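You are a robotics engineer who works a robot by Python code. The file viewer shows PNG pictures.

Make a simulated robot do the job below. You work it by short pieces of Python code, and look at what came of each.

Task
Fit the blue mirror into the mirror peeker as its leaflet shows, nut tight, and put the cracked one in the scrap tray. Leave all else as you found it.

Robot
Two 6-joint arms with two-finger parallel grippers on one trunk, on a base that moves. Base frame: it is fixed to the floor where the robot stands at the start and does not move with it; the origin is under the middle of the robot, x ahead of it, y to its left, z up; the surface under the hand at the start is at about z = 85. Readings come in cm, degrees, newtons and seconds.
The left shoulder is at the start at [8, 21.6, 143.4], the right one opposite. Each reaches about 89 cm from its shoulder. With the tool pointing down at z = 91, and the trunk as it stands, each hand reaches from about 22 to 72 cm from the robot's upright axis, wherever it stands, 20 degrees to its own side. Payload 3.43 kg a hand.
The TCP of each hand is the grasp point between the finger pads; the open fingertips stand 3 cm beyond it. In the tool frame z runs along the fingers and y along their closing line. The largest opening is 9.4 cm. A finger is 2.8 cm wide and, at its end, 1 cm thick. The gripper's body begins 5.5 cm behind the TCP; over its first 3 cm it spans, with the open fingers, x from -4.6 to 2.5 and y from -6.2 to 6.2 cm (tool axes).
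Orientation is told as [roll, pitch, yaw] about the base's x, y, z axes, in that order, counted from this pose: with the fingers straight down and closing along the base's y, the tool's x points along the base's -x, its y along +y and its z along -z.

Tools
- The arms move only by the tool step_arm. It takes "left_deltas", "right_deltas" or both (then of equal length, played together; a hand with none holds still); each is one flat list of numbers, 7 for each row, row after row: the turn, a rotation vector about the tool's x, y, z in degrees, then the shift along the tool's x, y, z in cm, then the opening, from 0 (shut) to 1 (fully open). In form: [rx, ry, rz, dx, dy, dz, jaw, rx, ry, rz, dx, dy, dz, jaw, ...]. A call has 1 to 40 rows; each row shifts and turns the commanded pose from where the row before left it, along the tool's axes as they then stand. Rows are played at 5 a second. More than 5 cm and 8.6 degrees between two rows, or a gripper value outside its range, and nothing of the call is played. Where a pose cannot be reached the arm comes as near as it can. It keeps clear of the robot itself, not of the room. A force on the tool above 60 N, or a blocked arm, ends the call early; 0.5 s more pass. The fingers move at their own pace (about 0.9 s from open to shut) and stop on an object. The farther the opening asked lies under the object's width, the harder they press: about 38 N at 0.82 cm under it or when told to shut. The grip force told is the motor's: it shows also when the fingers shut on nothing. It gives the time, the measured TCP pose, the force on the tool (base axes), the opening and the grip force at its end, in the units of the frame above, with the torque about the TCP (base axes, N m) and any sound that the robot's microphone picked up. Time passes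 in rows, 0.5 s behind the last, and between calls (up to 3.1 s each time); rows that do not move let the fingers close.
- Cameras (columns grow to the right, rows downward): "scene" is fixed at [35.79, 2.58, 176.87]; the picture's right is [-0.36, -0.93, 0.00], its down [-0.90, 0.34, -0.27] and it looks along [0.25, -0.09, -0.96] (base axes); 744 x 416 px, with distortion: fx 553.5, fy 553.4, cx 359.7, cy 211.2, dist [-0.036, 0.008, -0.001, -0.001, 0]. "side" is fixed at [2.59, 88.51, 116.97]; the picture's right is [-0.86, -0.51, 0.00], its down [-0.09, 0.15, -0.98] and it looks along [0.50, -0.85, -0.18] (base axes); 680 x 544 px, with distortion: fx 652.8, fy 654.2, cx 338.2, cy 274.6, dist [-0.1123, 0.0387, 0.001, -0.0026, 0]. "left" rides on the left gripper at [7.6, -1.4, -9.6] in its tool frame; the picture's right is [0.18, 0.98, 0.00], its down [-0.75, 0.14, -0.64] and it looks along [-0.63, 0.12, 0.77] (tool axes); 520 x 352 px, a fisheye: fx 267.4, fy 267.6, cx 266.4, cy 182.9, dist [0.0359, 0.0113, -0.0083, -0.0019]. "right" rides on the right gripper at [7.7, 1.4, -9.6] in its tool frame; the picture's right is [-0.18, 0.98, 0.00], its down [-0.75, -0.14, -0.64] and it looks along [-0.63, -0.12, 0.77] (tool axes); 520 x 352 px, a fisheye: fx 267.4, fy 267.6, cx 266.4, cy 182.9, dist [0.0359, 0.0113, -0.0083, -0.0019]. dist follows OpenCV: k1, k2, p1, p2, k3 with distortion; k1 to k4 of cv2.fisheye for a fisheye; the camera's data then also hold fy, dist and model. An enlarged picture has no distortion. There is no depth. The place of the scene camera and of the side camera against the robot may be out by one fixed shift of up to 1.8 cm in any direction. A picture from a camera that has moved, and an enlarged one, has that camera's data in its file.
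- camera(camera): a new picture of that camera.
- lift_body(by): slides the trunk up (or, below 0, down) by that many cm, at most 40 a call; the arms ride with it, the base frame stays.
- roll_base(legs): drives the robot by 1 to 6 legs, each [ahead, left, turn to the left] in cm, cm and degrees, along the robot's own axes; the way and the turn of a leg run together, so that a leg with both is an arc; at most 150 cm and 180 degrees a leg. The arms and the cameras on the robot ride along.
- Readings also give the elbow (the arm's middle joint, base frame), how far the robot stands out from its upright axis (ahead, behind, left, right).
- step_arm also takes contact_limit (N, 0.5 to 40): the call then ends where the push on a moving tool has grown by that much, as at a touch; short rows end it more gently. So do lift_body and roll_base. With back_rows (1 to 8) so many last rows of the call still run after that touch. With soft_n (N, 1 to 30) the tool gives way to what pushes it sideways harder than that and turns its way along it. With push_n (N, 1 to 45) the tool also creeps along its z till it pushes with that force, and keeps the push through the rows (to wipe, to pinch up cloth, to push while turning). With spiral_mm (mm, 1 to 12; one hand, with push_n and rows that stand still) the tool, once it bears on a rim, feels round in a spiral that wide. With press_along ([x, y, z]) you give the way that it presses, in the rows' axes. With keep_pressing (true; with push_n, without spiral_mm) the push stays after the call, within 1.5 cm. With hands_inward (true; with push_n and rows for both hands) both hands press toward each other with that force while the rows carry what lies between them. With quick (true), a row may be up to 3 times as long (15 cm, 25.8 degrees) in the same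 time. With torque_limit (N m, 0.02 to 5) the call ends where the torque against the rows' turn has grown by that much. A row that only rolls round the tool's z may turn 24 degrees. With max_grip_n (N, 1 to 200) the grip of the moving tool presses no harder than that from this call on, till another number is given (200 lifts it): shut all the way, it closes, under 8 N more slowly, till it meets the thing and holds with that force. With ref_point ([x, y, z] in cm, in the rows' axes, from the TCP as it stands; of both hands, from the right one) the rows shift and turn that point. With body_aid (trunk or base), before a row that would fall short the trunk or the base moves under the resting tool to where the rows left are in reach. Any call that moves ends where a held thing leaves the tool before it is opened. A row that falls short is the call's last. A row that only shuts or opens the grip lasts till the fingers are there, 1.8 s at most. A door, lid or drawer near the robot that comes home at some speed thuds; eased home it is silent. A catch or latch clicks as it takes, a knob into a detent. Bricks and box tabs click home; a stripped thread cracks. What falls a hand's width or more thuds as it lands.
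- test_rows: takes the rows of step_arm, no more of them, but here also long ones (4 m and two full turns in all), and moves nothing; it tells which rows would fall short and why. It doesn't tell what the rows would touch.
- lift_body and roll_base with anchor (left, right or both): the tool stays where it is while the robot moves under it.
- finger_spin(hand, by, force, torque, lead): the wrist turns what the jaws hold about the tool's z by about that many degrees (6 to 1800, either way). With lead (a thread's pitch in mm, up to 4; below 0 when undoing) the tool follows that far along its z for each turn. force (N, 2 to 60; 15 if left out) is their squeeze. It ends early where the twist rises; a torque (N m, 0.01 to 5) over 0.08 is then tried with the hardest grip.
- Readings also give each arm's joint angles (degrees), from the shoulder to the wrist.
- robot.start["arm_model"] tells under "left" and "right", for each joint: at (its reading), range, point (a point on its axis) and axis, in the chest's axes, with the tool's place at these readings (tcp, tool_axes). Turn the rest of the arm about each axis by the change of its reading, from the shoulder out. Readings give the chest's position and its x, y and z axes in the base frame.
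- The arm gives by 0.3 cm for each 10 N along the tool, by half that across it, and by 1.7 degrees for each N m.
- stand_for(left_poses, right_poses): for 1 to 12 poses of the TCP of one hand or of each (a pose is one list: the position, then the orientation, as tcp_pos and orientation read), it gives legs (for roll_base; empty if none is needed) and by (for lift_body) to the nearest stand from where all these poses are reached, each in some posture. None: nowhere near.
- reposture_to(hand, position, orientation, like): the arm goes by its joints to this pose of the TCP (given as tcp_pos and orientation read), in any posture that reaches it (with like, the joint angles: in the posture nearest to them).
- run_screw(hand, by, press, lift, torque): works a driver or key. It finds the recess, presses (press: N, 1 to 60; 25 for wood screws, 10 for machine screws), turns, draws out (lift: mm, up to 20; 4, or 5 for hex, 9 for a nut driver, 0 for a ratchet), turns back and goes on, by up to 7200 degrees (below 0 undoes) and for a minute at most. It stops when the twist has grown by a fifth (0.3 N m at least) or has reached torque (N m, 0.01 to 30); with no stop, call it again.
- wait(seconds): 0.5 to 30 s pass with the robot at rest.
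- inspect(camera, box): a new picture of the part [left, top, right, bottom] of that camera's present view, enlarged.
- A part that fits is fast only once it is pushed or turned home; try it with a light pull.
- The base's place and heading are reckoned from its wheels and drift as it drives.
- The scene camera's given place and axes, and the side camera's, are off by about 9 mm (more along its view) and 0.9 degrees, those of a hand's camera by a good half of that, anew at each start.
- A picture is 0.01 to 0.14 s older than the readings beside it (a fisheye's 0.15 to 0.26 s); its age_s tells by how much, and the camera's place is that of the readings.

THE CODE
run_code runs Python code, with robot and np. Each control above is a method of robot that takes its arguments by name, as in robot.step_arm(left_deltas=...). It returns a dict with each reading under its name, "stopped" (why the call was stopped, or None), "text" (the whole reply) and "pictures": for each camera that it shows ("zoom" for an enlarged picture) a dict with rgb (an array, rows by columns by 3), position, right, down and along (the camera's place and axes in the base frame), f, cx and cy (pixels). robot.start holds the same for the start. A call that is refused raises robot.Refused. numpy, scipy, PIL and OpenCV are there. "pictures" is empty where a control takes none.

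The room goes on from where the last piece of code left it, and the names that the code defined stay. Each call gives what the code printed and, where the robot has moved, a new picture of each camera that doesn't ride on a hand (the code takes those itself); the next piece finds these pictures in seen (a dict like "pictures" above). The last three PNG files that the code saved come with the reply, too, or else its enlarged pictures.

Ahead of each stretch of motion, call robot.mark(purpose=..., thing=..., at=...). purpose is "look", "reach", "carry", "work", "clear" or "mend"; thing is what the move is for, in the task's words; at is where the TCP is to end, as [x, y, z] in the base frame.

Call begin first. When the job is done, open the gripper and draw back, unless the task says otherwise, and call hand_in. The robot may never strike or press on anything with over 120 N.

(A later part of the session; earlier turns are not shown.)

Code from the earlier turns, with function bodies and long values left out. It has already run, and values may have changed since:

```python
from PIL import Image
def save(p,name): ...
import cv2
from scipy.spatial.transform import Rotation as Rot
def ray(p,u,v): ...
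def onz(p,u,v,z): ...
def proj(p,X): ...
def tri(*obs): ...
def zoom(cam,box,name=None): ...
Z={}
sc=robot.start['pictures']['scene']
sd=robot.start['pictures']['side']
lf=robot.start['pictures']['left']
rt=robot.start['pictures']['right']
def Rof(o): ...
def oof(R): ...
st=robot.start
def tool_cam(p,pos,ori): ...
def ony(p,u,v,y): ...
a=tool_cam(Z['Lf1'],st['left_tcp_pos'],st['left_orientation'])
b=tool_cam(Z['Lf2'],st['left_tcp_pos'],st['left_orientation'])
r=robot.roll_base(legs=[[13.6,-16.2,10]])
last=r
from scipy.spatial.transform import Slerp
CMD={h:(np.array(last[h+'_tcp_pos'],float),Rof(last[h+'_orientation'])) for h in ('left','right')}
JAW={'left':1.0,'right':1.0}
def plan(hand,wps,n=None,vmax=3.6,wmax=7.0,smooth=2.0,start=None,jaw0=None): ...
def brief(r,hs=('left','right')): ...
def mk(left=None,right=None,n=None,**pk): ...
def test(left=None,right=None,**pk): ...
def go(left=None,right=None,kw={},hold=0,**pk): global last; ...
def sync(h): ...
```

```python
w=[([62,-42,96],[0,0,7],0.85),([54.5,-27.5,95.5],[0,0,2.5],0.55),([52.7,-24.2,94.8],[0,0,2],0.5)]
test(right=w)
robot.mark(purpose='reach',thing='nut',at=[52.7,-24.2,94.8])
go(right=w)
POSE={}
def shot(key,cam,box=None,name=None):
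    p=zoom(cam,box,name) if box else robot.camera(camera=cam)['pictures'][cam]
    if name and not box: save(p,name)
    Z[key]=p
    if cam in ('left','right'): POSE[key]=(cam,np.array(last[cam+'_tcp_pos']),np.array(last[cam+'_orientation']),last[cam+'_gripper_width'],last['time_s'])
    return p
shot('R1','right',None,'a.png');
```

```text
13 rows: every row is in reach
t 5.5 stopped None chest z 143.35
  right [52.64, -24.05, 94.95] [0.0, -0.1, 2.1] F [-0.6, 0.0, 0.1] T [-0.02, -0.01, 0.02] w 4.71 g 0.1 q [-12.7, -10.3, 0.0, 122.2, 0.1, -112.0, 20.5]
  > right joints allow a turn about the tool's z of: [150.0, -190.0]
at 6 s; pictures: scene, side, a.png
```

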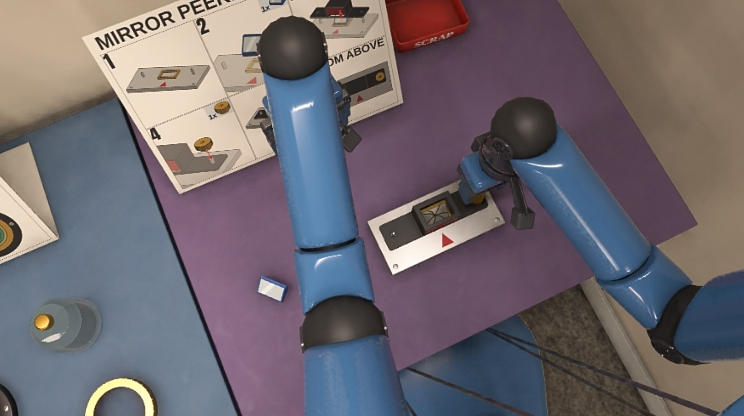

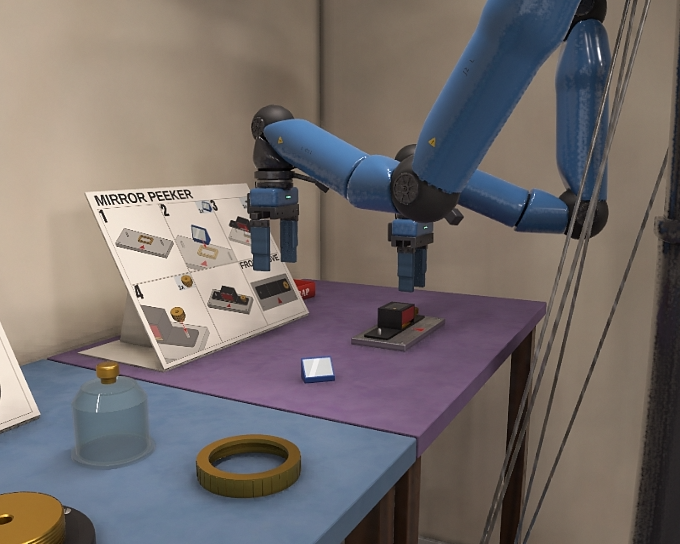

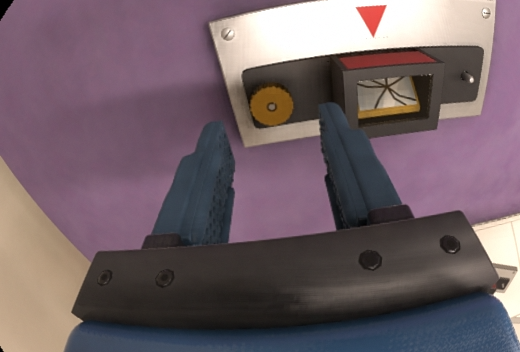

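```python
shot('R1a','right',[190,10,350,170],'a.png'); shot('R1b','right',[310,0,450,140],'b.png'); shot('R1c','right',[400,0,520,130],'c.png');
```

```text
at 6 s; pictures: a.png, b.png, c.png
```

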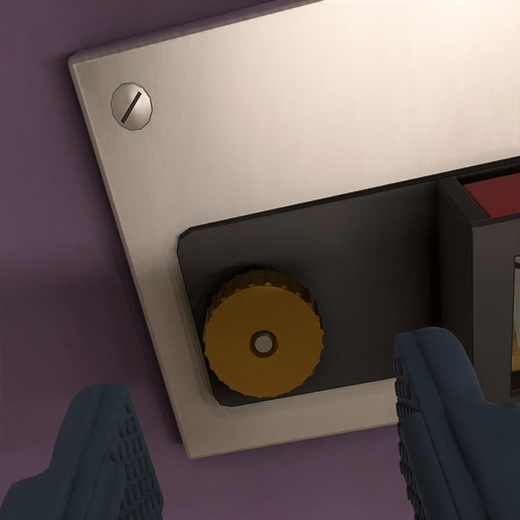

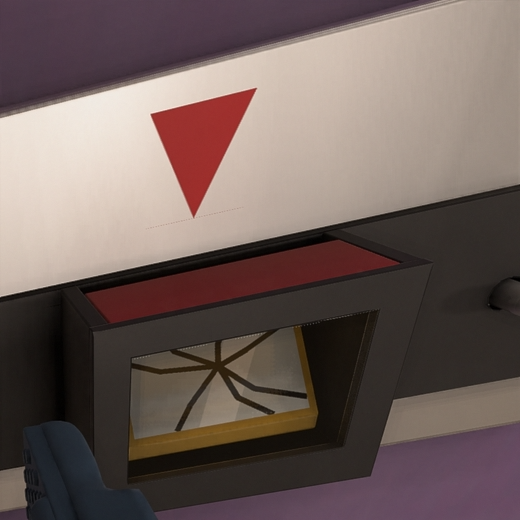

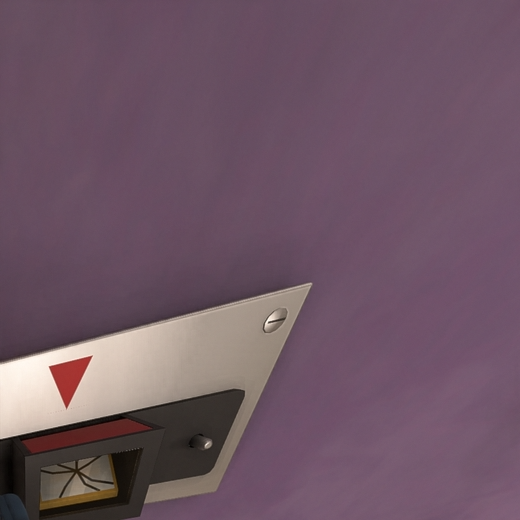

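```python
shot('R1f1','right',[175,105,263,193],'a.png'); shot('R1f2','right',[290,90,378,178],'b.png'); shot('D1','side',[340,260,453,360],'c.png');
```

```text
at 6 s; pictures: a.png, b.png, c.png
```

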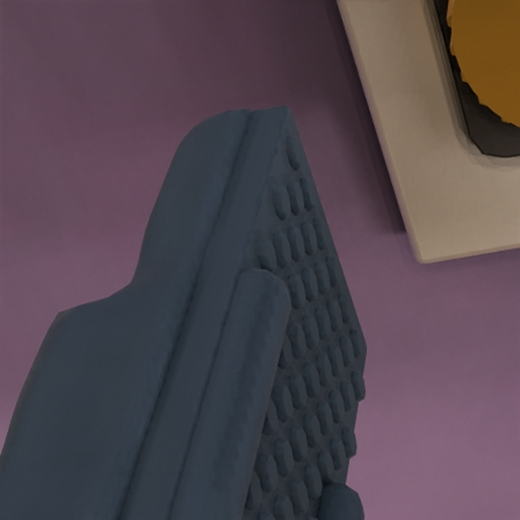

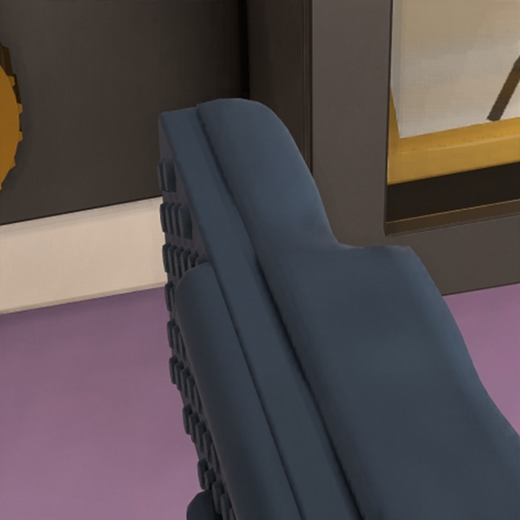

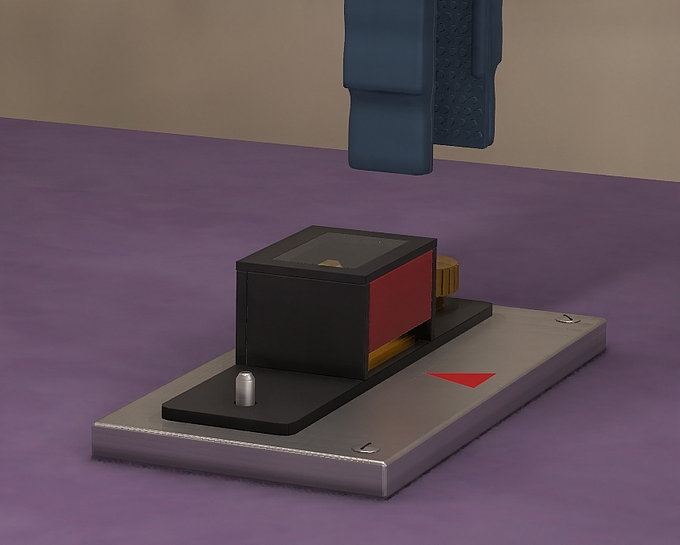

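```python
from scipy.optimize import least_squares
def camR(p): 
    U,_,Vt=np.linalg.svd(np.array([p['right'],p['down'],p['along']]).T); return U@Vt
def rv(v): return Rot.from_rotvec(np.radians(v)).as_matrix()
def Rz(a): return rv([0,0,a])
MOUNT={'right':(np.array([7.66,1.44,-9.6]),camR(dict(right=[-0.1843,0.9829,0],down=[-0.754,-0.1414,-0.6415],along=[-0.6305,-0.1182,0.7671]))),
       'left':(np.array([7.66,-1.44,-9.6]),camR(dict(right=[0.1843,0.9829,0],down=[-0.754,0.1414,-0.6415],along=[-0.6305,0.1182,0.7671])))}
# stations: a resting pose of one hand, with its full picture
ST={'L0':dict(h='left',full=lf,pos=st['left_tcp_pos'],ori=st['left_orientation'],w=9.4,pre=True),
    'R0':dict(h='right',full=rt,pos=st['right_tcp_pos'],ori=st['right_orientation'],w=9.4,pre=True),
    'R1':dict(h='right',full=Z['R1'],pos=last['right_tcp_pos'],ori=last['right_orientation'],w=4.7,pre=False)}
def station(key,h,w=None,name=None):
    Z[key]=robot.camera(camera=h)['pictures'][h]
    if name: save(Z[key],name)
    ST[key]=dict(h=h,full=Z[key],pos=last[h+'_tcp_pos'],ori=last[h+'_orientation'],w=last[h+'_gripper_width'] if w is None else w,pre=False,cmd=(CMD[h][0].copy(),CMD[h][1].copy())); SRC[key]=key
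SRC={'L0':'L0','Lm':'L0','Lf1':'L0','Lf2':'L0','R0':'R0','Rf1':'R0','Rf2':'R0','R1a':'R1','R1b':'R1','R1c':'R1','R1f1':'R1','R1f2':'R1',
     'S0':'scene','S1':'scene','Sm':'scene','T':'scene','D0':'side','Dm':'side','D1':'side','Df':'side'}
def zs(key,stn,box,name=None):
    cam=stn if stn in('scene','side') else ST[stn]['h']
    Z[key]=zoom(cam,box,name); SRC[key]=stn
PR={ # name:(init, sigma)
 'pk':([52.3,-17,86.2,2],[5,5,1.0,5]),'scr':([-4,9,0.1],[1,1,0.1]),'pl':([5,10,1.2],[1,1,0.3]),'tri':([-2.5,-4.3,1],[1,1,1]),
 'stud':([0.5,7,2.6,1.5],[1,1,1,1]),'hood':([2.2,2.9,3.9],[1,1,1]),'hoff':([0,0,0],[.05,.05,.3]),'fin':([1.35,0.05,3.0],[0.1,0.1,0.04]),
 'drift':([0,0,0],[.6,.6,.6]),'mir':([51,12,46,85],[3,3,10,1]),'gl':([2,1,1,3],[1,1,1,1]),
 'c_scene':([0]*6,[1,1,1,.7,.7,.7]),'c_side':([0]*6,[1,1,1,.7,.7,.7]),'c_left':([0]*6,[.35,.35,.35,.45,.45,.45]),'c_right':([0]*6,[.35,.35,.35,.45,.45,.45])}
def pk(v,q): return v['pk'][:3]+Rz(v['pk'][3])@np.array(q,float)
def tool(v,s):
    S=ST[s]; d=v['t_'+s]; Cp=np.array(S['full']['position']); CR=camR(S['full']); mp,mR=MOUNT[S['h']]
    R1=Rof(S['ori']); R2=CR@mR.T; Rm=Rot.from_matrix([R1,R2]).mean().as_matrix()
    p=(np.array(S['pos'])+Cp-R2@mp)/2+d[:3]; Rm=rv(d[3:])@Rm
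    if S['pre']:
        Rd=Rz(v['drift'][2]); c=np.array([50,-15,0]); p=c+Rd@(p-c)+[v['drift'][0],v['drift'][1],0]; Rm=Rd@Rm
    return p,Rm
def cam(v,key,T=None):
    p=Z[key]; s=SRC[key]; q=dict(p)
    if s in('scene','side'):
        d=v['c_'+s]; pos=p['position']+d[:3]; Rc=rv(d[3:])@camR(p)
    else:
        S=ST[s]; d=v['c_'+S['h']]; tp,tR=T[s] if T else tool(v,s); mp,mR=MOUNT[S['h']]
        pos=tp+tR@(mp+d[:3]); Rc=tR@rv(d[3:])@mR@camR(S['full']).T@camR(p)
    q['position']=pos; q['right'],q['down'],q['along']=Rc.T; return q
def point(v,n,T):
    k=n[0]
    if k=='scr': return pk(v,[v['scr'][0],n[1]*v['scr'][1],v['scr'][2]])
    if k=='pl': return pk(v,[n[1]*v['pl'][0],n[2]*v['pl'][1],0])
    if k=='plb': return pk(v,[n[1]*v['pl'][0],n[2]*v['pl'][1],-v['pl'][2]])
    if k=='tri': return pk(v,[v['tri'][0],0,0] if n[1]==0 else [v['tri'][1],n[1]*v['tri'][2],0])
    if k=='stud': return pk(v,[v['stud'][0],-v['stud'][1],v['stud'][2]])
    if k=='pin': return pk(v,[v['stud'][0],v['stud'][1],v['stud'][3]])
    if k=='hood': return pk(v,np.array([v['stud'][0]+v['hoff'][0],v['hoff'][1],0])+Rz(v['hoff'][2])@[n[1]*v['hood'][0],n[2]*v['hood'][1],v['hood'][2]])
    if k=='fin':
        tp,tR=T[n[1]]; return tp+tR@[n[2]*v['fin'][0],n[3]*(ST[n[1]]['w']/2+v['fin'][1]),v['fin'][2]]
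    if k=='gl': # blue mirror glass corners on the table: n[1] +1 top/-1 bottom, n[2] side
        g=v['gl']; return np.array([v['mir'][0],v['mir'][1],v['pk'][2]-v['pl'][2]])+Rz(v['mir'][2]-90)@[n[1]*g[1],n[2]*g[0],g[3] if n[1]>0 else g[2]]
    return EXTRA[k](v,n,T)
EXTRA={}
OBS=[]
def ob(key,n,u,v_,s=1.5): OBS.append((key,n,u,v_,s))
for key,lst in {
 'S0':[(('scr',-1),570,207),(('scr',1),217,368),(('stud',),496,122),(('pin',),210,253),(('tri',0),379,253),(('tri',1),379,303),(('tri',-1),420,285),(('pl',-1,-1),598,216,2.5),(('pl',-1,1),206,397,2.5),(('pl',1,1),118,212,2.5),(('pl',1,-1),502,42,2.5)],
 'S1':[(('scr',-1),675,254),(('stud',),538,98),(('pin',),10,341),(('tri',0),322,340),(('tri',-1),398,398),(('hood',1,-1),360,66),(('hood',1,1),133,167),(('hood',-1,-1),443,225),(('hood',-1,1),214,327)],
 'D0':[(('scr',-1),590,233),(('scr',1),369,376),(('pin',),235,293),(('tri',0),434,294),(('tri',1),487,309),(('tri',-1),512,294),(('pl',-1,-1),633,234,2.5),(('pl',-1,1),389,393,2.5),(('pl',1,1),68,350,2.5),(('plb',-1,1),389,432,2.5),(('plb',1,1),68,388,2.5),(('hood',1,1),226,170),(('hood',-1,1),370,185),(('hood',-1,-1),447,145),(('hood',1,-1),309,131)],
 'L0':[(('scr',-1),98,281),(('scr',1),435,335),(('stud',),167,392),(('pin',),417,425),(('tri',0),290,348),(('tri',1),289,302),(('tri',-1),250,296),(('pl',-1,-1),63,251,2.5),(('pl',-1,1),449,314,2.5),(('pl',1,1),476,480,2.5)],
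 'R0':[(('scr',-1),225,215),(('stud',),275,360),(('pl',-1,-1),199,191,2.5),(('pl',1,-1),129,426,2.5),(('hood',1,-1),434,419)],
 'R1a':[(('scr',-1),131,106),(('stud',),263,343),(('pl',-1,-1),72,62,2.5),(('pl',1,-1),190,458,2.5),(('hood',-1,-1),472,224)],
 'R1b':[(('tri',0),194,218),(('tri',-1),151,114),(('tri',1),257,88),(('hood',-1,-1),93,332),(('hood',-1,1),433,263),(('hood',1,1),371,477)],
 'R1c':[(('scr',1),275,320),(('pin',),207,443),(('pl',-1,1),312,284,2.5),(('pl',1,1),216,491,2.5),(('tri',0),67,409),(('tri',-1),49,367),(('tri',1),93,355)],
 'Rf1':[(('fin','R0',1,-1),314,109,3),(('fin','R0',-1,-1),409,325,4)],'Rf2':[(('fin','R0',1,1),107,141,3),(('fin','R0',-1,1),93,370,4)],
 'Lf1':[(('fin','L0',1,-1),328,137,3),(('fin','L0',-1,-1),342,359,4)],'Lf2':[(('fin','L0',1,1),189,108,3),(('fin','L0',-1,1),100,310,4)],
 'R1f1':[(('fin','R1',1,-1),289,106,3),(('fin','R1',-1,-1),367,352,5)],'R1f2':[(('fin','R1',1,1),159,112,3)],
 'Df':[(('fin','L0',1,-1),402,446,3),(('fin','L0',-1,-1),327,439,3)],'D1':[(('fin','R1',1,-1),484,149,3)],
 'Lm':[(('gl',1,-1),178,237),(('gl',-1,-1),257,135),(('gl',1,1),270,437),(('gl',-1,1),339,337)],
 'Dm':[(('gl',1,-1),423,189),(('gl',-1,-1),452,332),(('gl',1,1),198,207),(('gl',-1,1),224,351)],
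 'Sm':[(('gl',1,-1),465,202),(('gl',-1,-1),439,301),(('gl',1,1),288,128),(('gl',-1,1),264,229)]}.items():
    for e in lst: ob(key,*e)
V={}
def solve(show=2.2):
    global V
    for s in ST: PR.setdefault('t_'+s,([0]*6,[.06,.06,.06,.08,.08,.08]))
    names=list(PR); sz=[len(PR[n][0]) for n in names]; off=np.r_[0,np.cumsum(sz)]
    m=np.concatenate([PR[n][0] for n in names]).astype(float); sg=np.concatenate([PR[n][1] for n in names])
    x0=np.concatenate([V.get(n,PR[n][0]) for n in names]).astype(float)
    un=lambda x:{n:x[off[i]:off[i+1]] for i,n in enumerate(names)}
    keys=sorted({o[0] for o in OBS}); idx={k:[i for i,o in enumerate(OBS) if o[0]==k] for k in keys}
    uv=np.array([o[2:4] for o in OBS],float); ss=np.array([o[4] for o in OBS])[:,None]
    def res(x):
        v=un(x); T={s:tool(v,s) for s in ST}; out=np.zeros((len(OBS),2))
        for k in keys: out[idx[k]]=proj(cam(v,k,T),[point(v,OBS[i][1],T) for i in idx[k]])
        return np.r_[((out-uv)/ss).ravel(),(x-m)/sg]
    sol=least_squares(res,x0,x_scale=sg,max_nfev=15); V=un(sol.x); r=sol.fun[:2*len(OBS)].reshape(-1,2)
    global SD; SD=un(np.sqrt(np.diag(np.linalg.inv(sol.jac.T@sol.jac))))
    print('rms',np.sqrt((r**2).mean()).round(2))
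    for o,e in zip(OBS,r):
        if np.abs(e).max()>show: print('  out',o,(e*o[4]).round(1))
solve()
for n in V: print(n,V[n].round(2),SD[n].round(2))
T={s:tool(V,s) for s in ST}
X=point(V,('stud',),T); print('stud',X.round(2),'in tool',(T['R1'][1].T@(X-T['R1'][0])).round(2),T['R1'][0].round(2),oof(T['R1'][1]).round(2))
```

```text
rms 0.48
pk [ 51.29 -16.66  86.27   3.06] [0.08 0.07 0.09 0.16]
scr [-3.9   9.41  0.04] [0.03 0.03 0.03]
pl [ 4.91 10.4   1.19] [0.03 0.04 0.06]
tri [-2.12 -4.29  1.09] [0.03 0.03 0.02]
stud [1.   7.52 1.98 1.36] [0.03 0.03 0.05 0.05]
hood [2.29 3.19 3.9 ] [0.01 0.01 0.03]
hoff [ 0.   -0.02 -0.09] [0.02 0.02 0.15]
fin [1.4  0.12 2.99] [0.02 0.02 0.04]
drift [-0.02  0.27 -0.15] [0.09 0.09 0.22]
mir [50.62 12.64 46.13 85.  ] [0.13 0.11 0.29 1.  ]
gl [2.   0.99 1.   2.95] [0.01 0.01 0.07 0.07]
c_scene [-0.51  0.71 -1.18  0.19  0.26 -0.66] [0.52 0.46 0.25 0.28 0.33 0.18]
c_side [-0.13 -0.18 -0.77 -0.15 -0.07  0.18] [0.46 0.39 0.33 0.13 0.22 0.19]
c_left [0.36 0.42 0.23 0.15 0.03 0.39] [0.09 0.06 0.08 0.16 0.29 0.16]
c_right [-0.62 -0.45  0.3   0.47 -0.15 -0.02] [0.07 0.05 0.08 0.17 0.24 0.14]
t_L0 [-0.01  0.01 -0.01 -0.01 -0.   -0.01] [0.06 0.06 0.05 0.08 0.08 0.08]
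t_R0 [ 0.01 -0.01  0.01  0.   -0.01 -0.01] [0.06 0.06 0.06 0.08 0.08 0.08]
t_R1 [ 0.   -0.    0.   -0.01  0.    0.01] [0.06 0.06 0.05 0.08 0.08 0.08]
stud [ 52.69 -24.12  88.25] in tool [ 0.03 -0.09  6.7 ] [ 52.71 -24.04  94.96] [ 0.04 -0.07  2.13]
at 6 s; pictures: none, as the robot has not moved
```

```python
def overlay(key,lines,name,scale=1.5,crop=None):
    q=cam(V,key); im=Z[key]['rgb']; x0,y0=0,0
    if crop: x0,y0,x1,y1=crop; im=im[y0:y1,x0:x1]
    im=cv2.resize(np.ascontiguousarray(im),None,fx=scale,fy=scale,interpolation=cv2.INTER_CUBIC)
    for pts,col in lines:
        uv=(proj(q,pts)-[x0,y0]+0.5)*scale-0.5
        cv2.polylines(im,[np.round(uv*16).astype(np.int32)],False,col,1,cv2.LINE_AA,4)
    Image.fromarray(im).save(name)
def circ(c,r,n=40): a=np.linspace(0,2*np.pi,n); return np.array(c)+r*np.c_[np.cos(a),np.sin(a),0*a]
sx,sy,_=X
Ls=[(circ([sx,sy,88.4],1.4),(0,255,0)),(circ([sx,sy,87.4],1.4),(0,255,255)),(circ([sx,sy,86.67],0.7),(255,0,255))]
overlay('D0',Ls,'a.png',5,(400,130,520,250)); overlay('R0',Ls,'b.png',4,(190,290,350,410)); overlay('R1a',Ls,'c.png',4,(185,250,345,410))
```

```text
at 6 s; pictures: a.png, b.png, c.png
```

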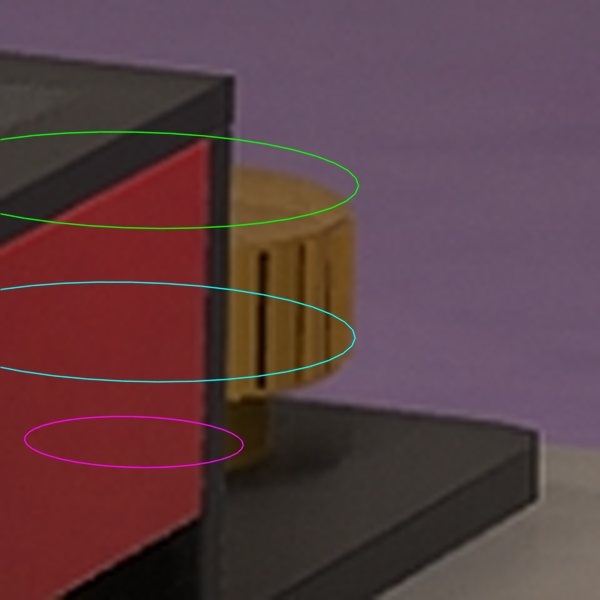

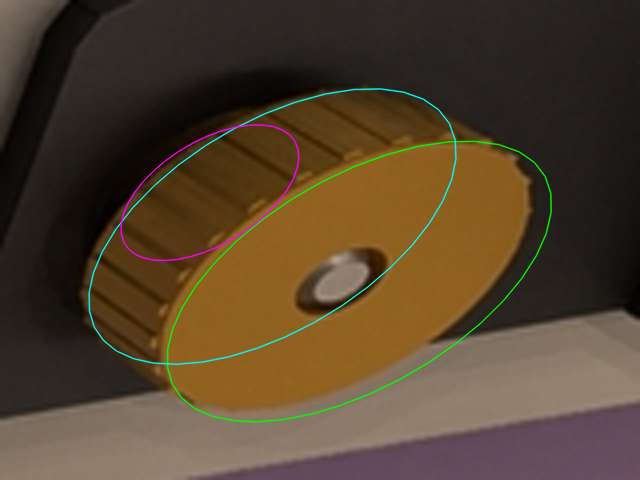

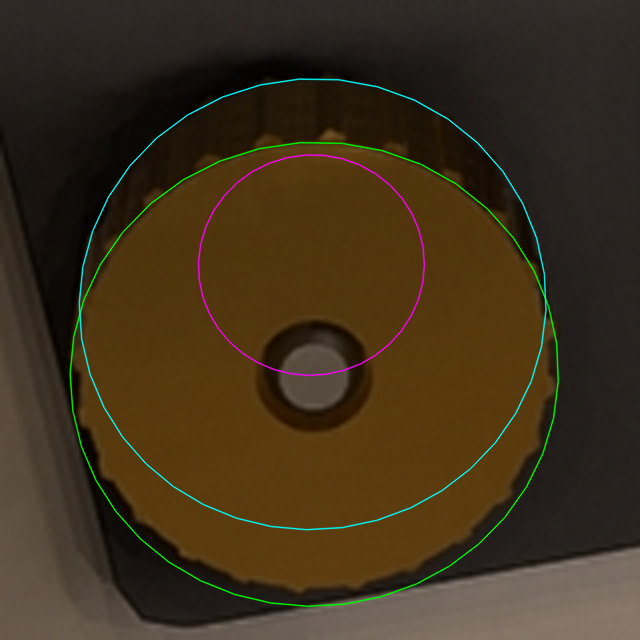

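```python
def rel(h,d,yaw=0,jaw=None):
    return (CMD[h][0]+np.array(d,float),Rz(yaw)@CMD[h][1],jaw)
d=np.array([X[0],X[1],90.15])-T['R1'][0]; print(d)
robot.mark(purpose='reach',thing='nut',at=[52.7,-24.1,90.15])
go(right=[rel('right',d,jaw=0.39)],vmax=1.5)
station('R2','right',name='a.png'); zs('R2a','R2',[215,75,335,195],'b.png'); zs('D2','side',[340,260,453,360],'c.png')
```

```text
[-0.01431391 -0.08155181 -4.80708686]
t 7.9 stopped None chest z 143.35
  right [52.55, -24.22, 90.25] [0.1, 0.2, 2.2] F [0.6, 0.3, 0.5] T [0.02, -0.02, -0.01] w 3.67 g 0.0 q [-12.5, -11.8, 0.0, 114.9, 0.1, -103.3, 20.4]
  > right joints allow a turn about the tool's z of: [150.0, -190.0]
at 8 s; pictures: scene, side, a.png, b.png, c.png
```

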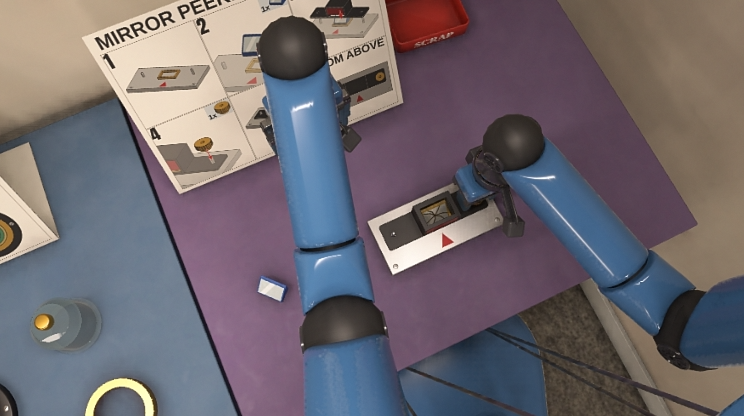

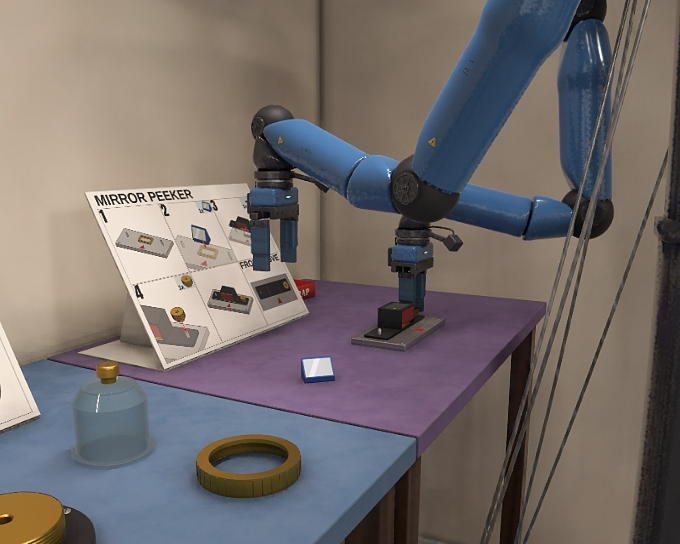

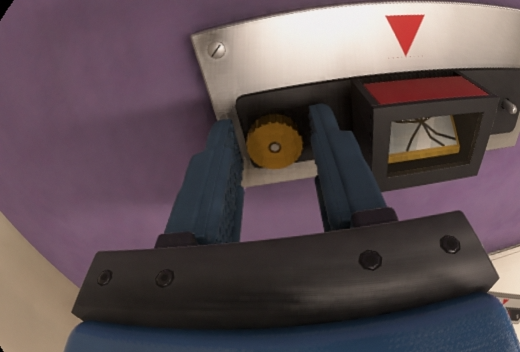

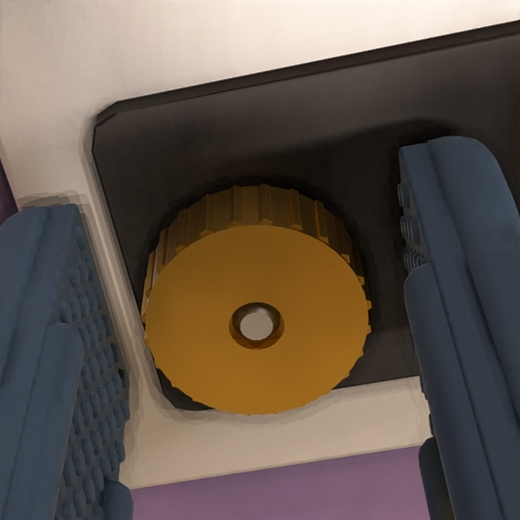

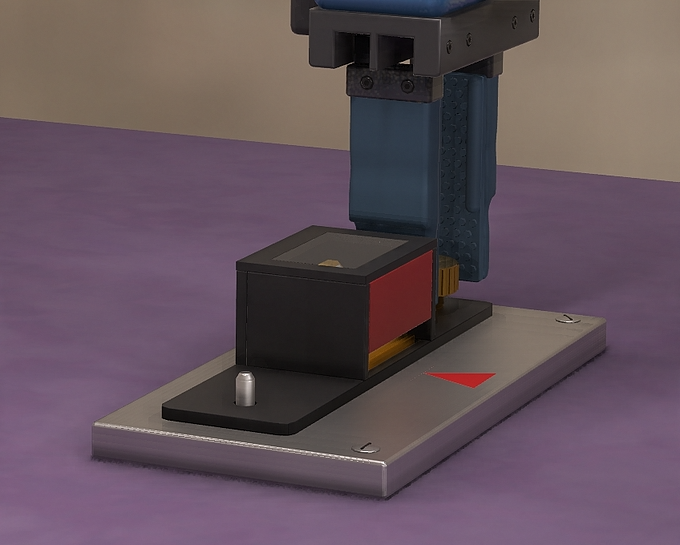

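```python
zs('R2b','R2',[180,15,290,125],'a.png'); zs('R2c','R2',[345,5,520,195],'b.png')
T={s:tool(dict(V,**{'t_R2':np.zeros(6)}),s) for s in ST}
V['t_R2']=np.zeros(6)
def pred(key,names):
    for s in ST: V.setdefault('t_'+s,np.zeros(6))
    T={s:tool(V,s) for s in ST}; q=cam(V,key)
    for n in names: print(key,n,proj(q,point(V,n,T))[0].round(1))
pred('R2a',[('stud',),('fin','R2',1,1),('fin','R2',1,-1)]); pred('R2b',[('scr',-1),('pl',-1,-1)]); pred('R2c',[('tri',0),('tri',1),('tri',-1),('hood',-1,-1),('hood',-1,1),('hood',1,1),('pin',)]); pred('D2',[('fin','R2',1,-1)])
```

```text
R2a ('stud',) [261.8 324.5]
R2a ('fin', 'R2', 1, 1) [396.7 148.2]
R2a ('fin', 'R2', 1, -1) [ 78.5 203. ]
R2b ('scr', -1) [203.8 198.8]
R2b ('pl', -1, -1) [ 92.6 121.2]
R2c ('tri', 0) [119.9 258.8]
R2c ('tri', 1) [178.2 160.6]
R2c ('tri', -1) [ 92.5 181. ]
R2c ('hood', -1, -1) [ 51.4 356. ]
R2c ('hood', -1, 1) [336.9 304.4]
R2c ('hood', 1, 1) [255.7 457.5]
R2c ('pin',) [383.7 326. ]
D2 ('fin', 'R2', 1, -1) [479.1 282.5]
at 8 s; pictures: a.png, b.png
```

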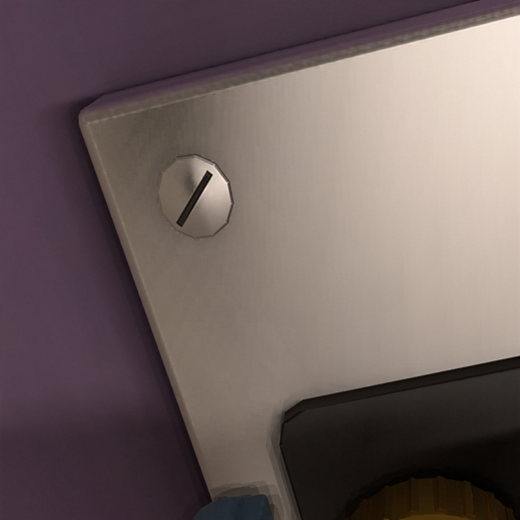

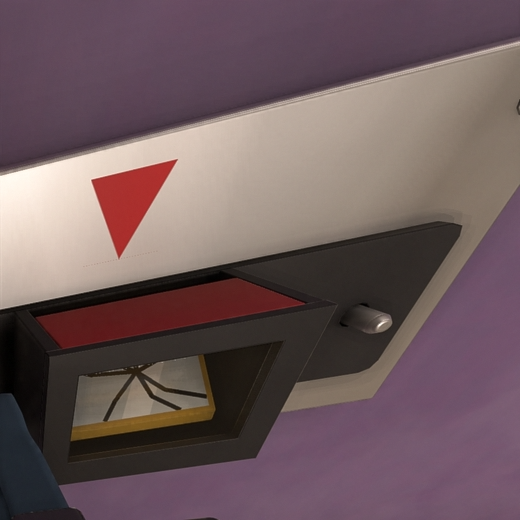

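```python
for key,lst in {'R2a':[(('stud',),257,324),(('fin','R2',1,1),399,148,3),(('fin','R2',1,-1),79,204,3)],
 'R2b':[(('scr',-1),195,198),(('pl',-1,-1),85,122,3)],
 'R2c':[(('tri',0),119,259),(('tri',1),178,159),(('tri',-1),91,180),(('hood',-1,-1),49,356),(('hood',-1,1),337,304),(('hood',1,1),255,458),(('pin',),384,324)],
 'D2':[(('fin','R2',1,-1),479,283,3)]}.items():
    for e in lst: ob(key,*e)
solve()
def rep(s,n=('stud',)):
    T={s:tool(V,s) for s in ST}; X=point(V,n,T); print(n,X.round(2),'in tool',(T[s][1].T@(X-T[s][0])).round(2),'tool',T[s][0].round(2),oof(T[s][1]).round(2)); return X,T[s]
rep('R2'); print(V['pk'],V['c_right'].round(2))
```

```text
rms 0.47
('stud',) [ 52.68 -24.15  88.25] in tool [-0.06  0.01  1.93] tool [ 52.63 -24.16  90.19] [0.09 0.16 2.08]
[ 51.28184763 -16.6949819   86.28501192   3.10409534] [-0.62 -0.46  0.32  0.46 -0.2  -0.02]
at 8 s; pictures: none, as the robot has not moved
```

```python
robot.mark(purpose='work',thing='nut',at=[52.65,-24.15,90.4])
last=robot.finger_spin(hand='right',by=-720,force=15,torque=0.8,lead=-1.0)
brief(last,['right'])
station('R3','right',name='a.png'); zs('R3a','R3',[215,75,335,195],'b.png'); zs('D3','side',[340,260,453,360],'c.png')
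```

```text
t 67.6 stopped None chest z 143.35
  right [52.72, -24.17, 90.3] [-0.7, -0.1, 2.0] F [0.9, -0.4, 0.6] T [0.02, 0.02, 0.0] w 4.13 g 0.0 q [-13.1, -11.5, 0.0, 114.9, -0.8, -103.6, 20.9]
  > fingers rolled: -720.0
  > strokes: 6
at 68 s; pictures: scene, side, a.png, b.png, c.png
```

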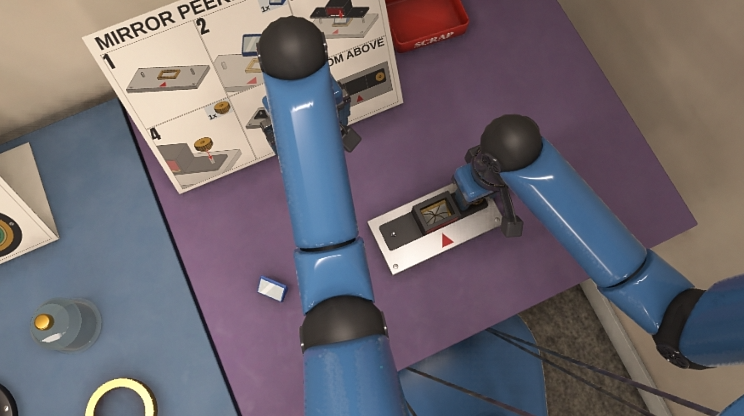

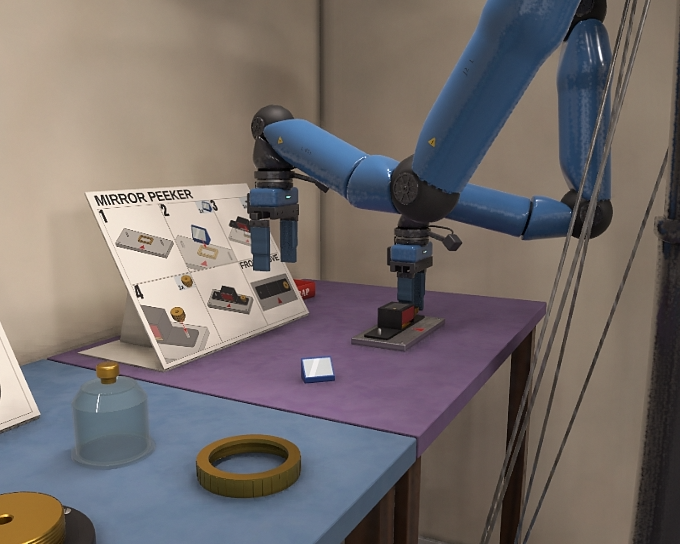

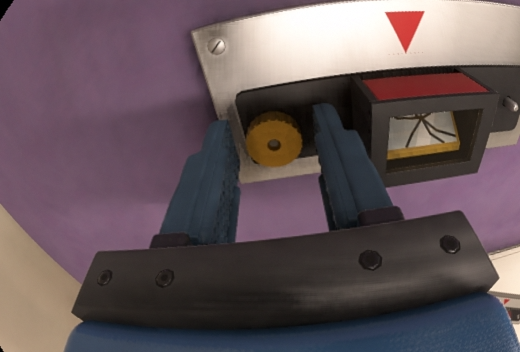

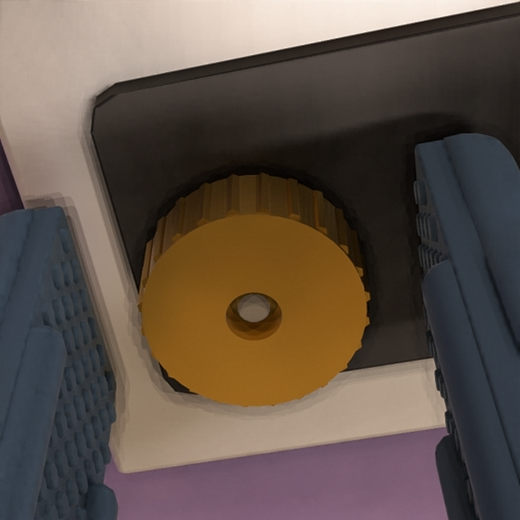

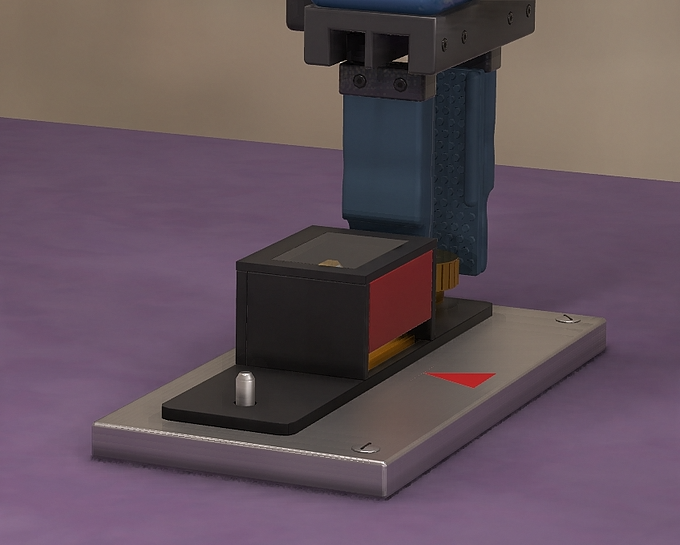

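```python
import time; t0=time.time()
a=Z['D2']['rgb'][245:310,437:462].astype(float); b=Z['D3']['rgb'][245:310,437:462].astype(float)
for im in (a,b):
    m=((im[...,0]-im[...,2])>25)&(im[...,1]>im[...,2]+10); print(np.where(m[:,15:19].sum(1)>=3)[0][[0,-1]])
print(proj(cam(V,'D2'),[[52,-24,88],[52,-24,89]]))
robot.mark(purpose='work',thing='nut',at=[52.65,-24.15,90.8])
last=robot.finger_spin(hand='right',by=-1800,force=15,lead=-1.0)
brief(last,['right']); print(time.time()-t0)
station('R4','right',name='a.png'); zs('R4a','R4',[215,75,335,195],'b.png'); zs('D4','side',[340,260,453,360],'c.png')
```

```text
[20 47]
[15 41]
[[435.1487264  271.35169205]
 [435.73558694 243.60224681]]
t 126.0 stopped it has come off its thread and is still held chest z 143.35
  right [52.63, -24.02, 90.93] [0.0, 0.0, 172.4] F [-0.2, 0.3, -0.1] T [0.01, 0.0, 0.02] w 2.65 g 13.6 q [-12.5, -11.5, 0.0, 116.0, 0.0, -104.5, -150.0]
  > fingers rolled: -890.0
  > strokes: 6
  > stopped: it has come off its thread and is still held
40.935757637023926
at 126 s; pictures: scene, side, a.png, b.png, c.png
```

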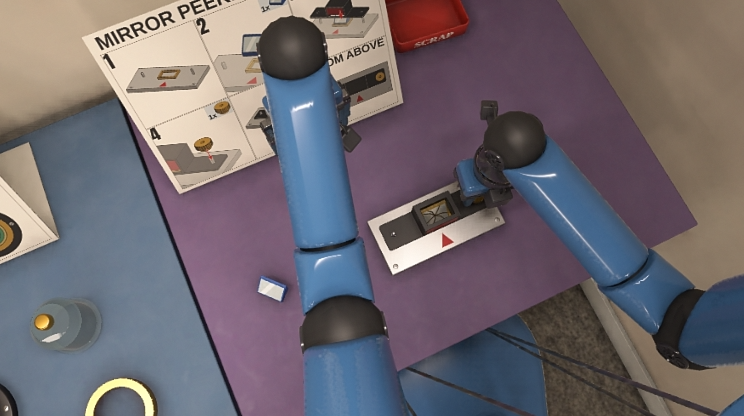

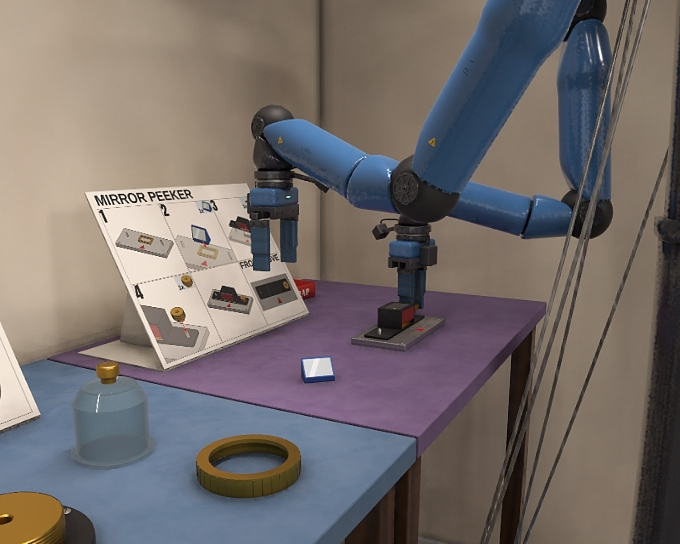

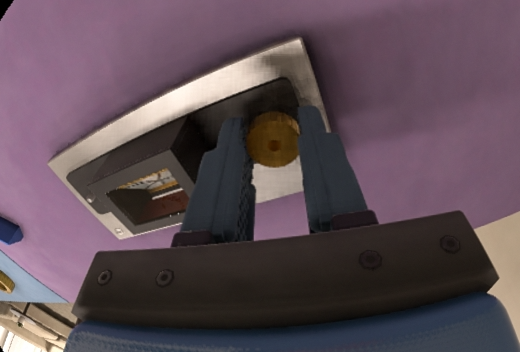

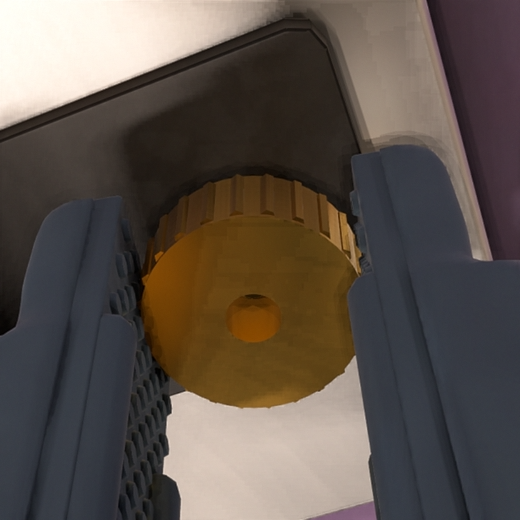

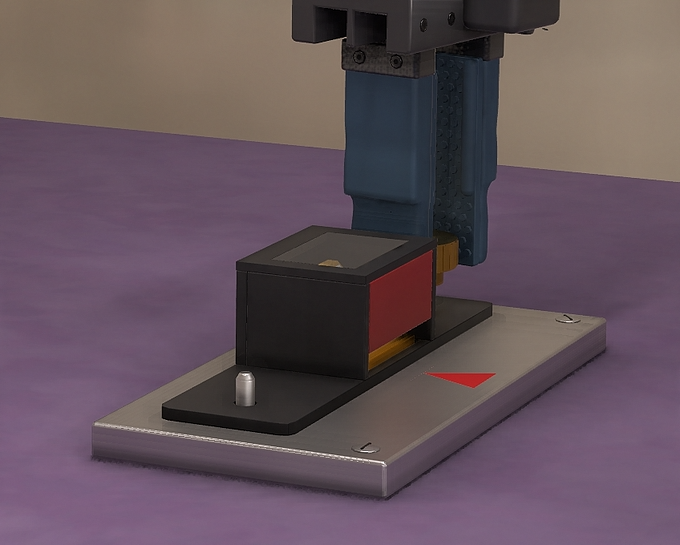

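```python
zs('R4b','R4',[35,105,195,250],'a.png'); zs('R4c','R4',[230,25,340,135],'b.png')
pred('R4b',[('scr',1),('pin',),('pl',1,1),('pl',-1,1),('hood',1,1),('hood',1,-1),('hood',-1,1)]); pred('R4c',[('pl',1,-1)]); pred('R4a',[('fin','R4',1,1),('fin','R4',1,-1),('stud',)]); pred('D4',[('fin','R4',-1,1)])
```

```text
R4b ('scr', 1) [320.9 398.5]
R4b ('pin',) [231.5 324.3]
R4b ('pl', 1, 1) [ 75.4 227.8]
R4b ('pl', -1, 1) [320.1 418.2]
R4b ('hood', 1, 1) [225.4 287.4]
R4b ('hood', 1, -1) [460.6 203.4]
R4b ('hood', -1, 1) [362.9 404.4]
R4c ('pl', 1, -1) [321.7  95.5]
R4a ('fin', 'R4', 1, 1) [354.2 155.7]
R4a ('fin', 'R4', 1, -1) [118.9 196.2]
R4a ('stud',) [254.9 290. ]
D4 ('fin', 'R4', -1, 1) [474.4 269.1]
at 126 s; pictures: a.png, b.png
```

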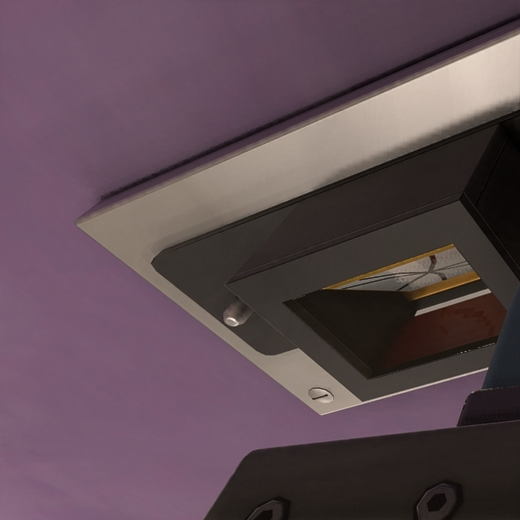

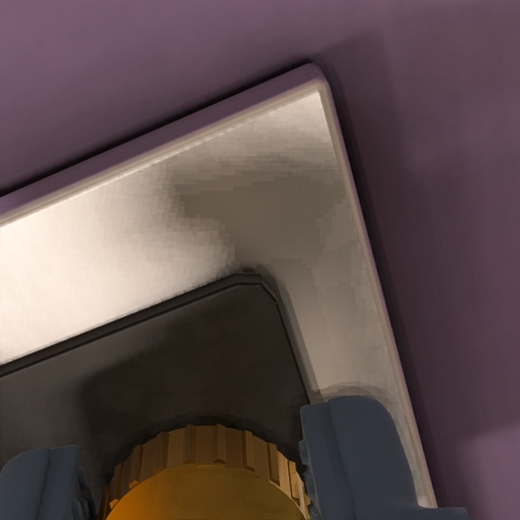

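```python
for key,lst in {'R4b':[(('scr',1),321,395),(('pin',),231,322),(('pl',1,1),77,224,2.5),(('pl',-1,1),321,415,2.5),(('hood',1,1),225,285,2),(('hood',1,-1),461,200,2),(('hood',-1,1),362,401,2)],
 'R4c':[(('pl',1,-1),324,87,4)],'R4a':[(('fin','R4',1,1),352,155,3),(('fin','R4',1,-1),121,197,3)],'D4':[(('fin','R4',-1,1),474,266,3)]}.items():
    for e in lst: ob(key,*e)
solve(); X,TR4=rep('R4'); print(V['pk'].round(2),V['c_right'].round(2))
q=cam(V,'R4a'); print('nut top centre in tool for guessed z',[(z,(TR4[1].T@(onz(q,253,319,z)-TR4[0])).round(2)) for z in (88.9,89.0,89.1)])
sync('right'); CMD['right']=(TR4[0].copy(),Rof([0,0,172.4])); JAW['right']=0.0
p=CMD['right'][0]
wr=[(p+[0,0,1.5],None,0),(p+[0,0,3.0],None,0),([53.5,-31,93.3],[0,0,162],0),([54,-36.5,91.8],[0,0,155],0),([54,-36.5,89.3],[0,0,155],0)]
wl=[([63,-5,97.5],[0,0,7],1),([55.5,-13,96.3],[0,0,4],0.95),([52.3,-16.4,95.5],[0,0,3.1],0.9)]
test(left=wl,right=wr,vmax=2.0,smooth=0.8)
```

```text
rms 0.46
('stud',) [ 52.71 -24.16  88.21] in tool [0.04 0.02 2.71] tool [ 52.67 -24.14  90.92] [-1.0000e-02 -2.0000e-02  1.7242e+02]
[ 51.32 -16.7   86.23   3.09] [-0.62 -0.45  0.36  0.5  -0.27 -0.02]
nut top centre in tool for guessed z [(88.9, array([-0.03, -0.03,  2.02])), (89.0, array([ 0.03, -0.02,  1.92])), (89.1, array([ 0.1 , -0.01,  1.82]))]
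16 rows: every row is in reach
at 126 s; pictures: scene, side
```

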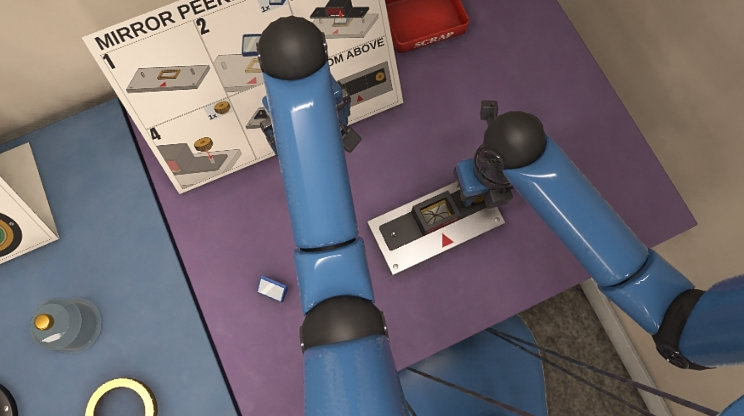

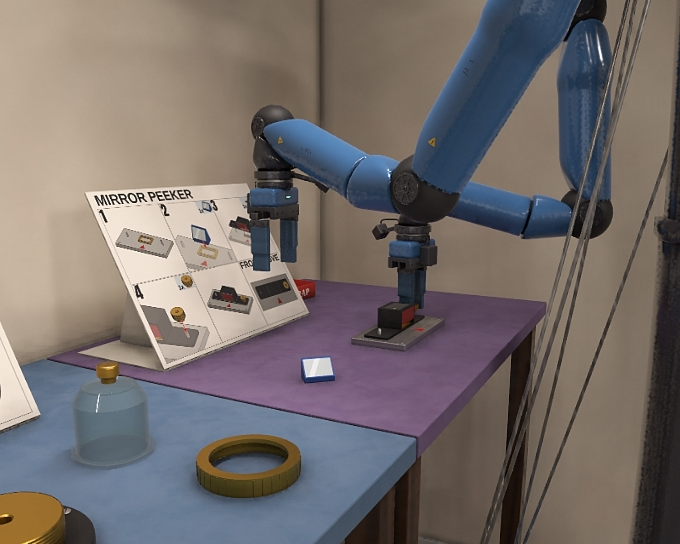

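```python
robot.mark(purpose='carry',thing='nut',at=[54,-36.5,88.55])
go(right=wr,vmax=2.0,smooth=0.8,kw=dict(max_grip_n=15))
if not last['stopped']:
    go(right=[rel('right',[0,0,-1.0])],vmax=0.25,kw=dict(contact_limit=3))
station('R5','right',name='a.png'); zs('R5a','R5',[215,75,335,195],'b.png'); zs('D5','side',[380,270,493,360],'c.png')
```

```text
t 128.0 stopped stopped in row 8 (right hand): the held thing left the tool; the commanded pose is now the measured one chest z 143.35
  right [53.32, -30.01, 93.54] [-0.3, -0.1, 163.6] F [-0.9, 0.6, -0.7] T [0.02, 0.0, -0.01] w 0.55 g 0.0 q [-0.2, -12.4, 0.0, 121.5, 0.5, -109.1, -153.4]
  > right joints allow a turn about the tool's z of: [320.0, -10.0]
  > stopped in row 8 (right hand): the held thing left the tool; the commanded pose is now the measured one
at 128 s; pictures: scene, side, a.png, b.png, c.png
```

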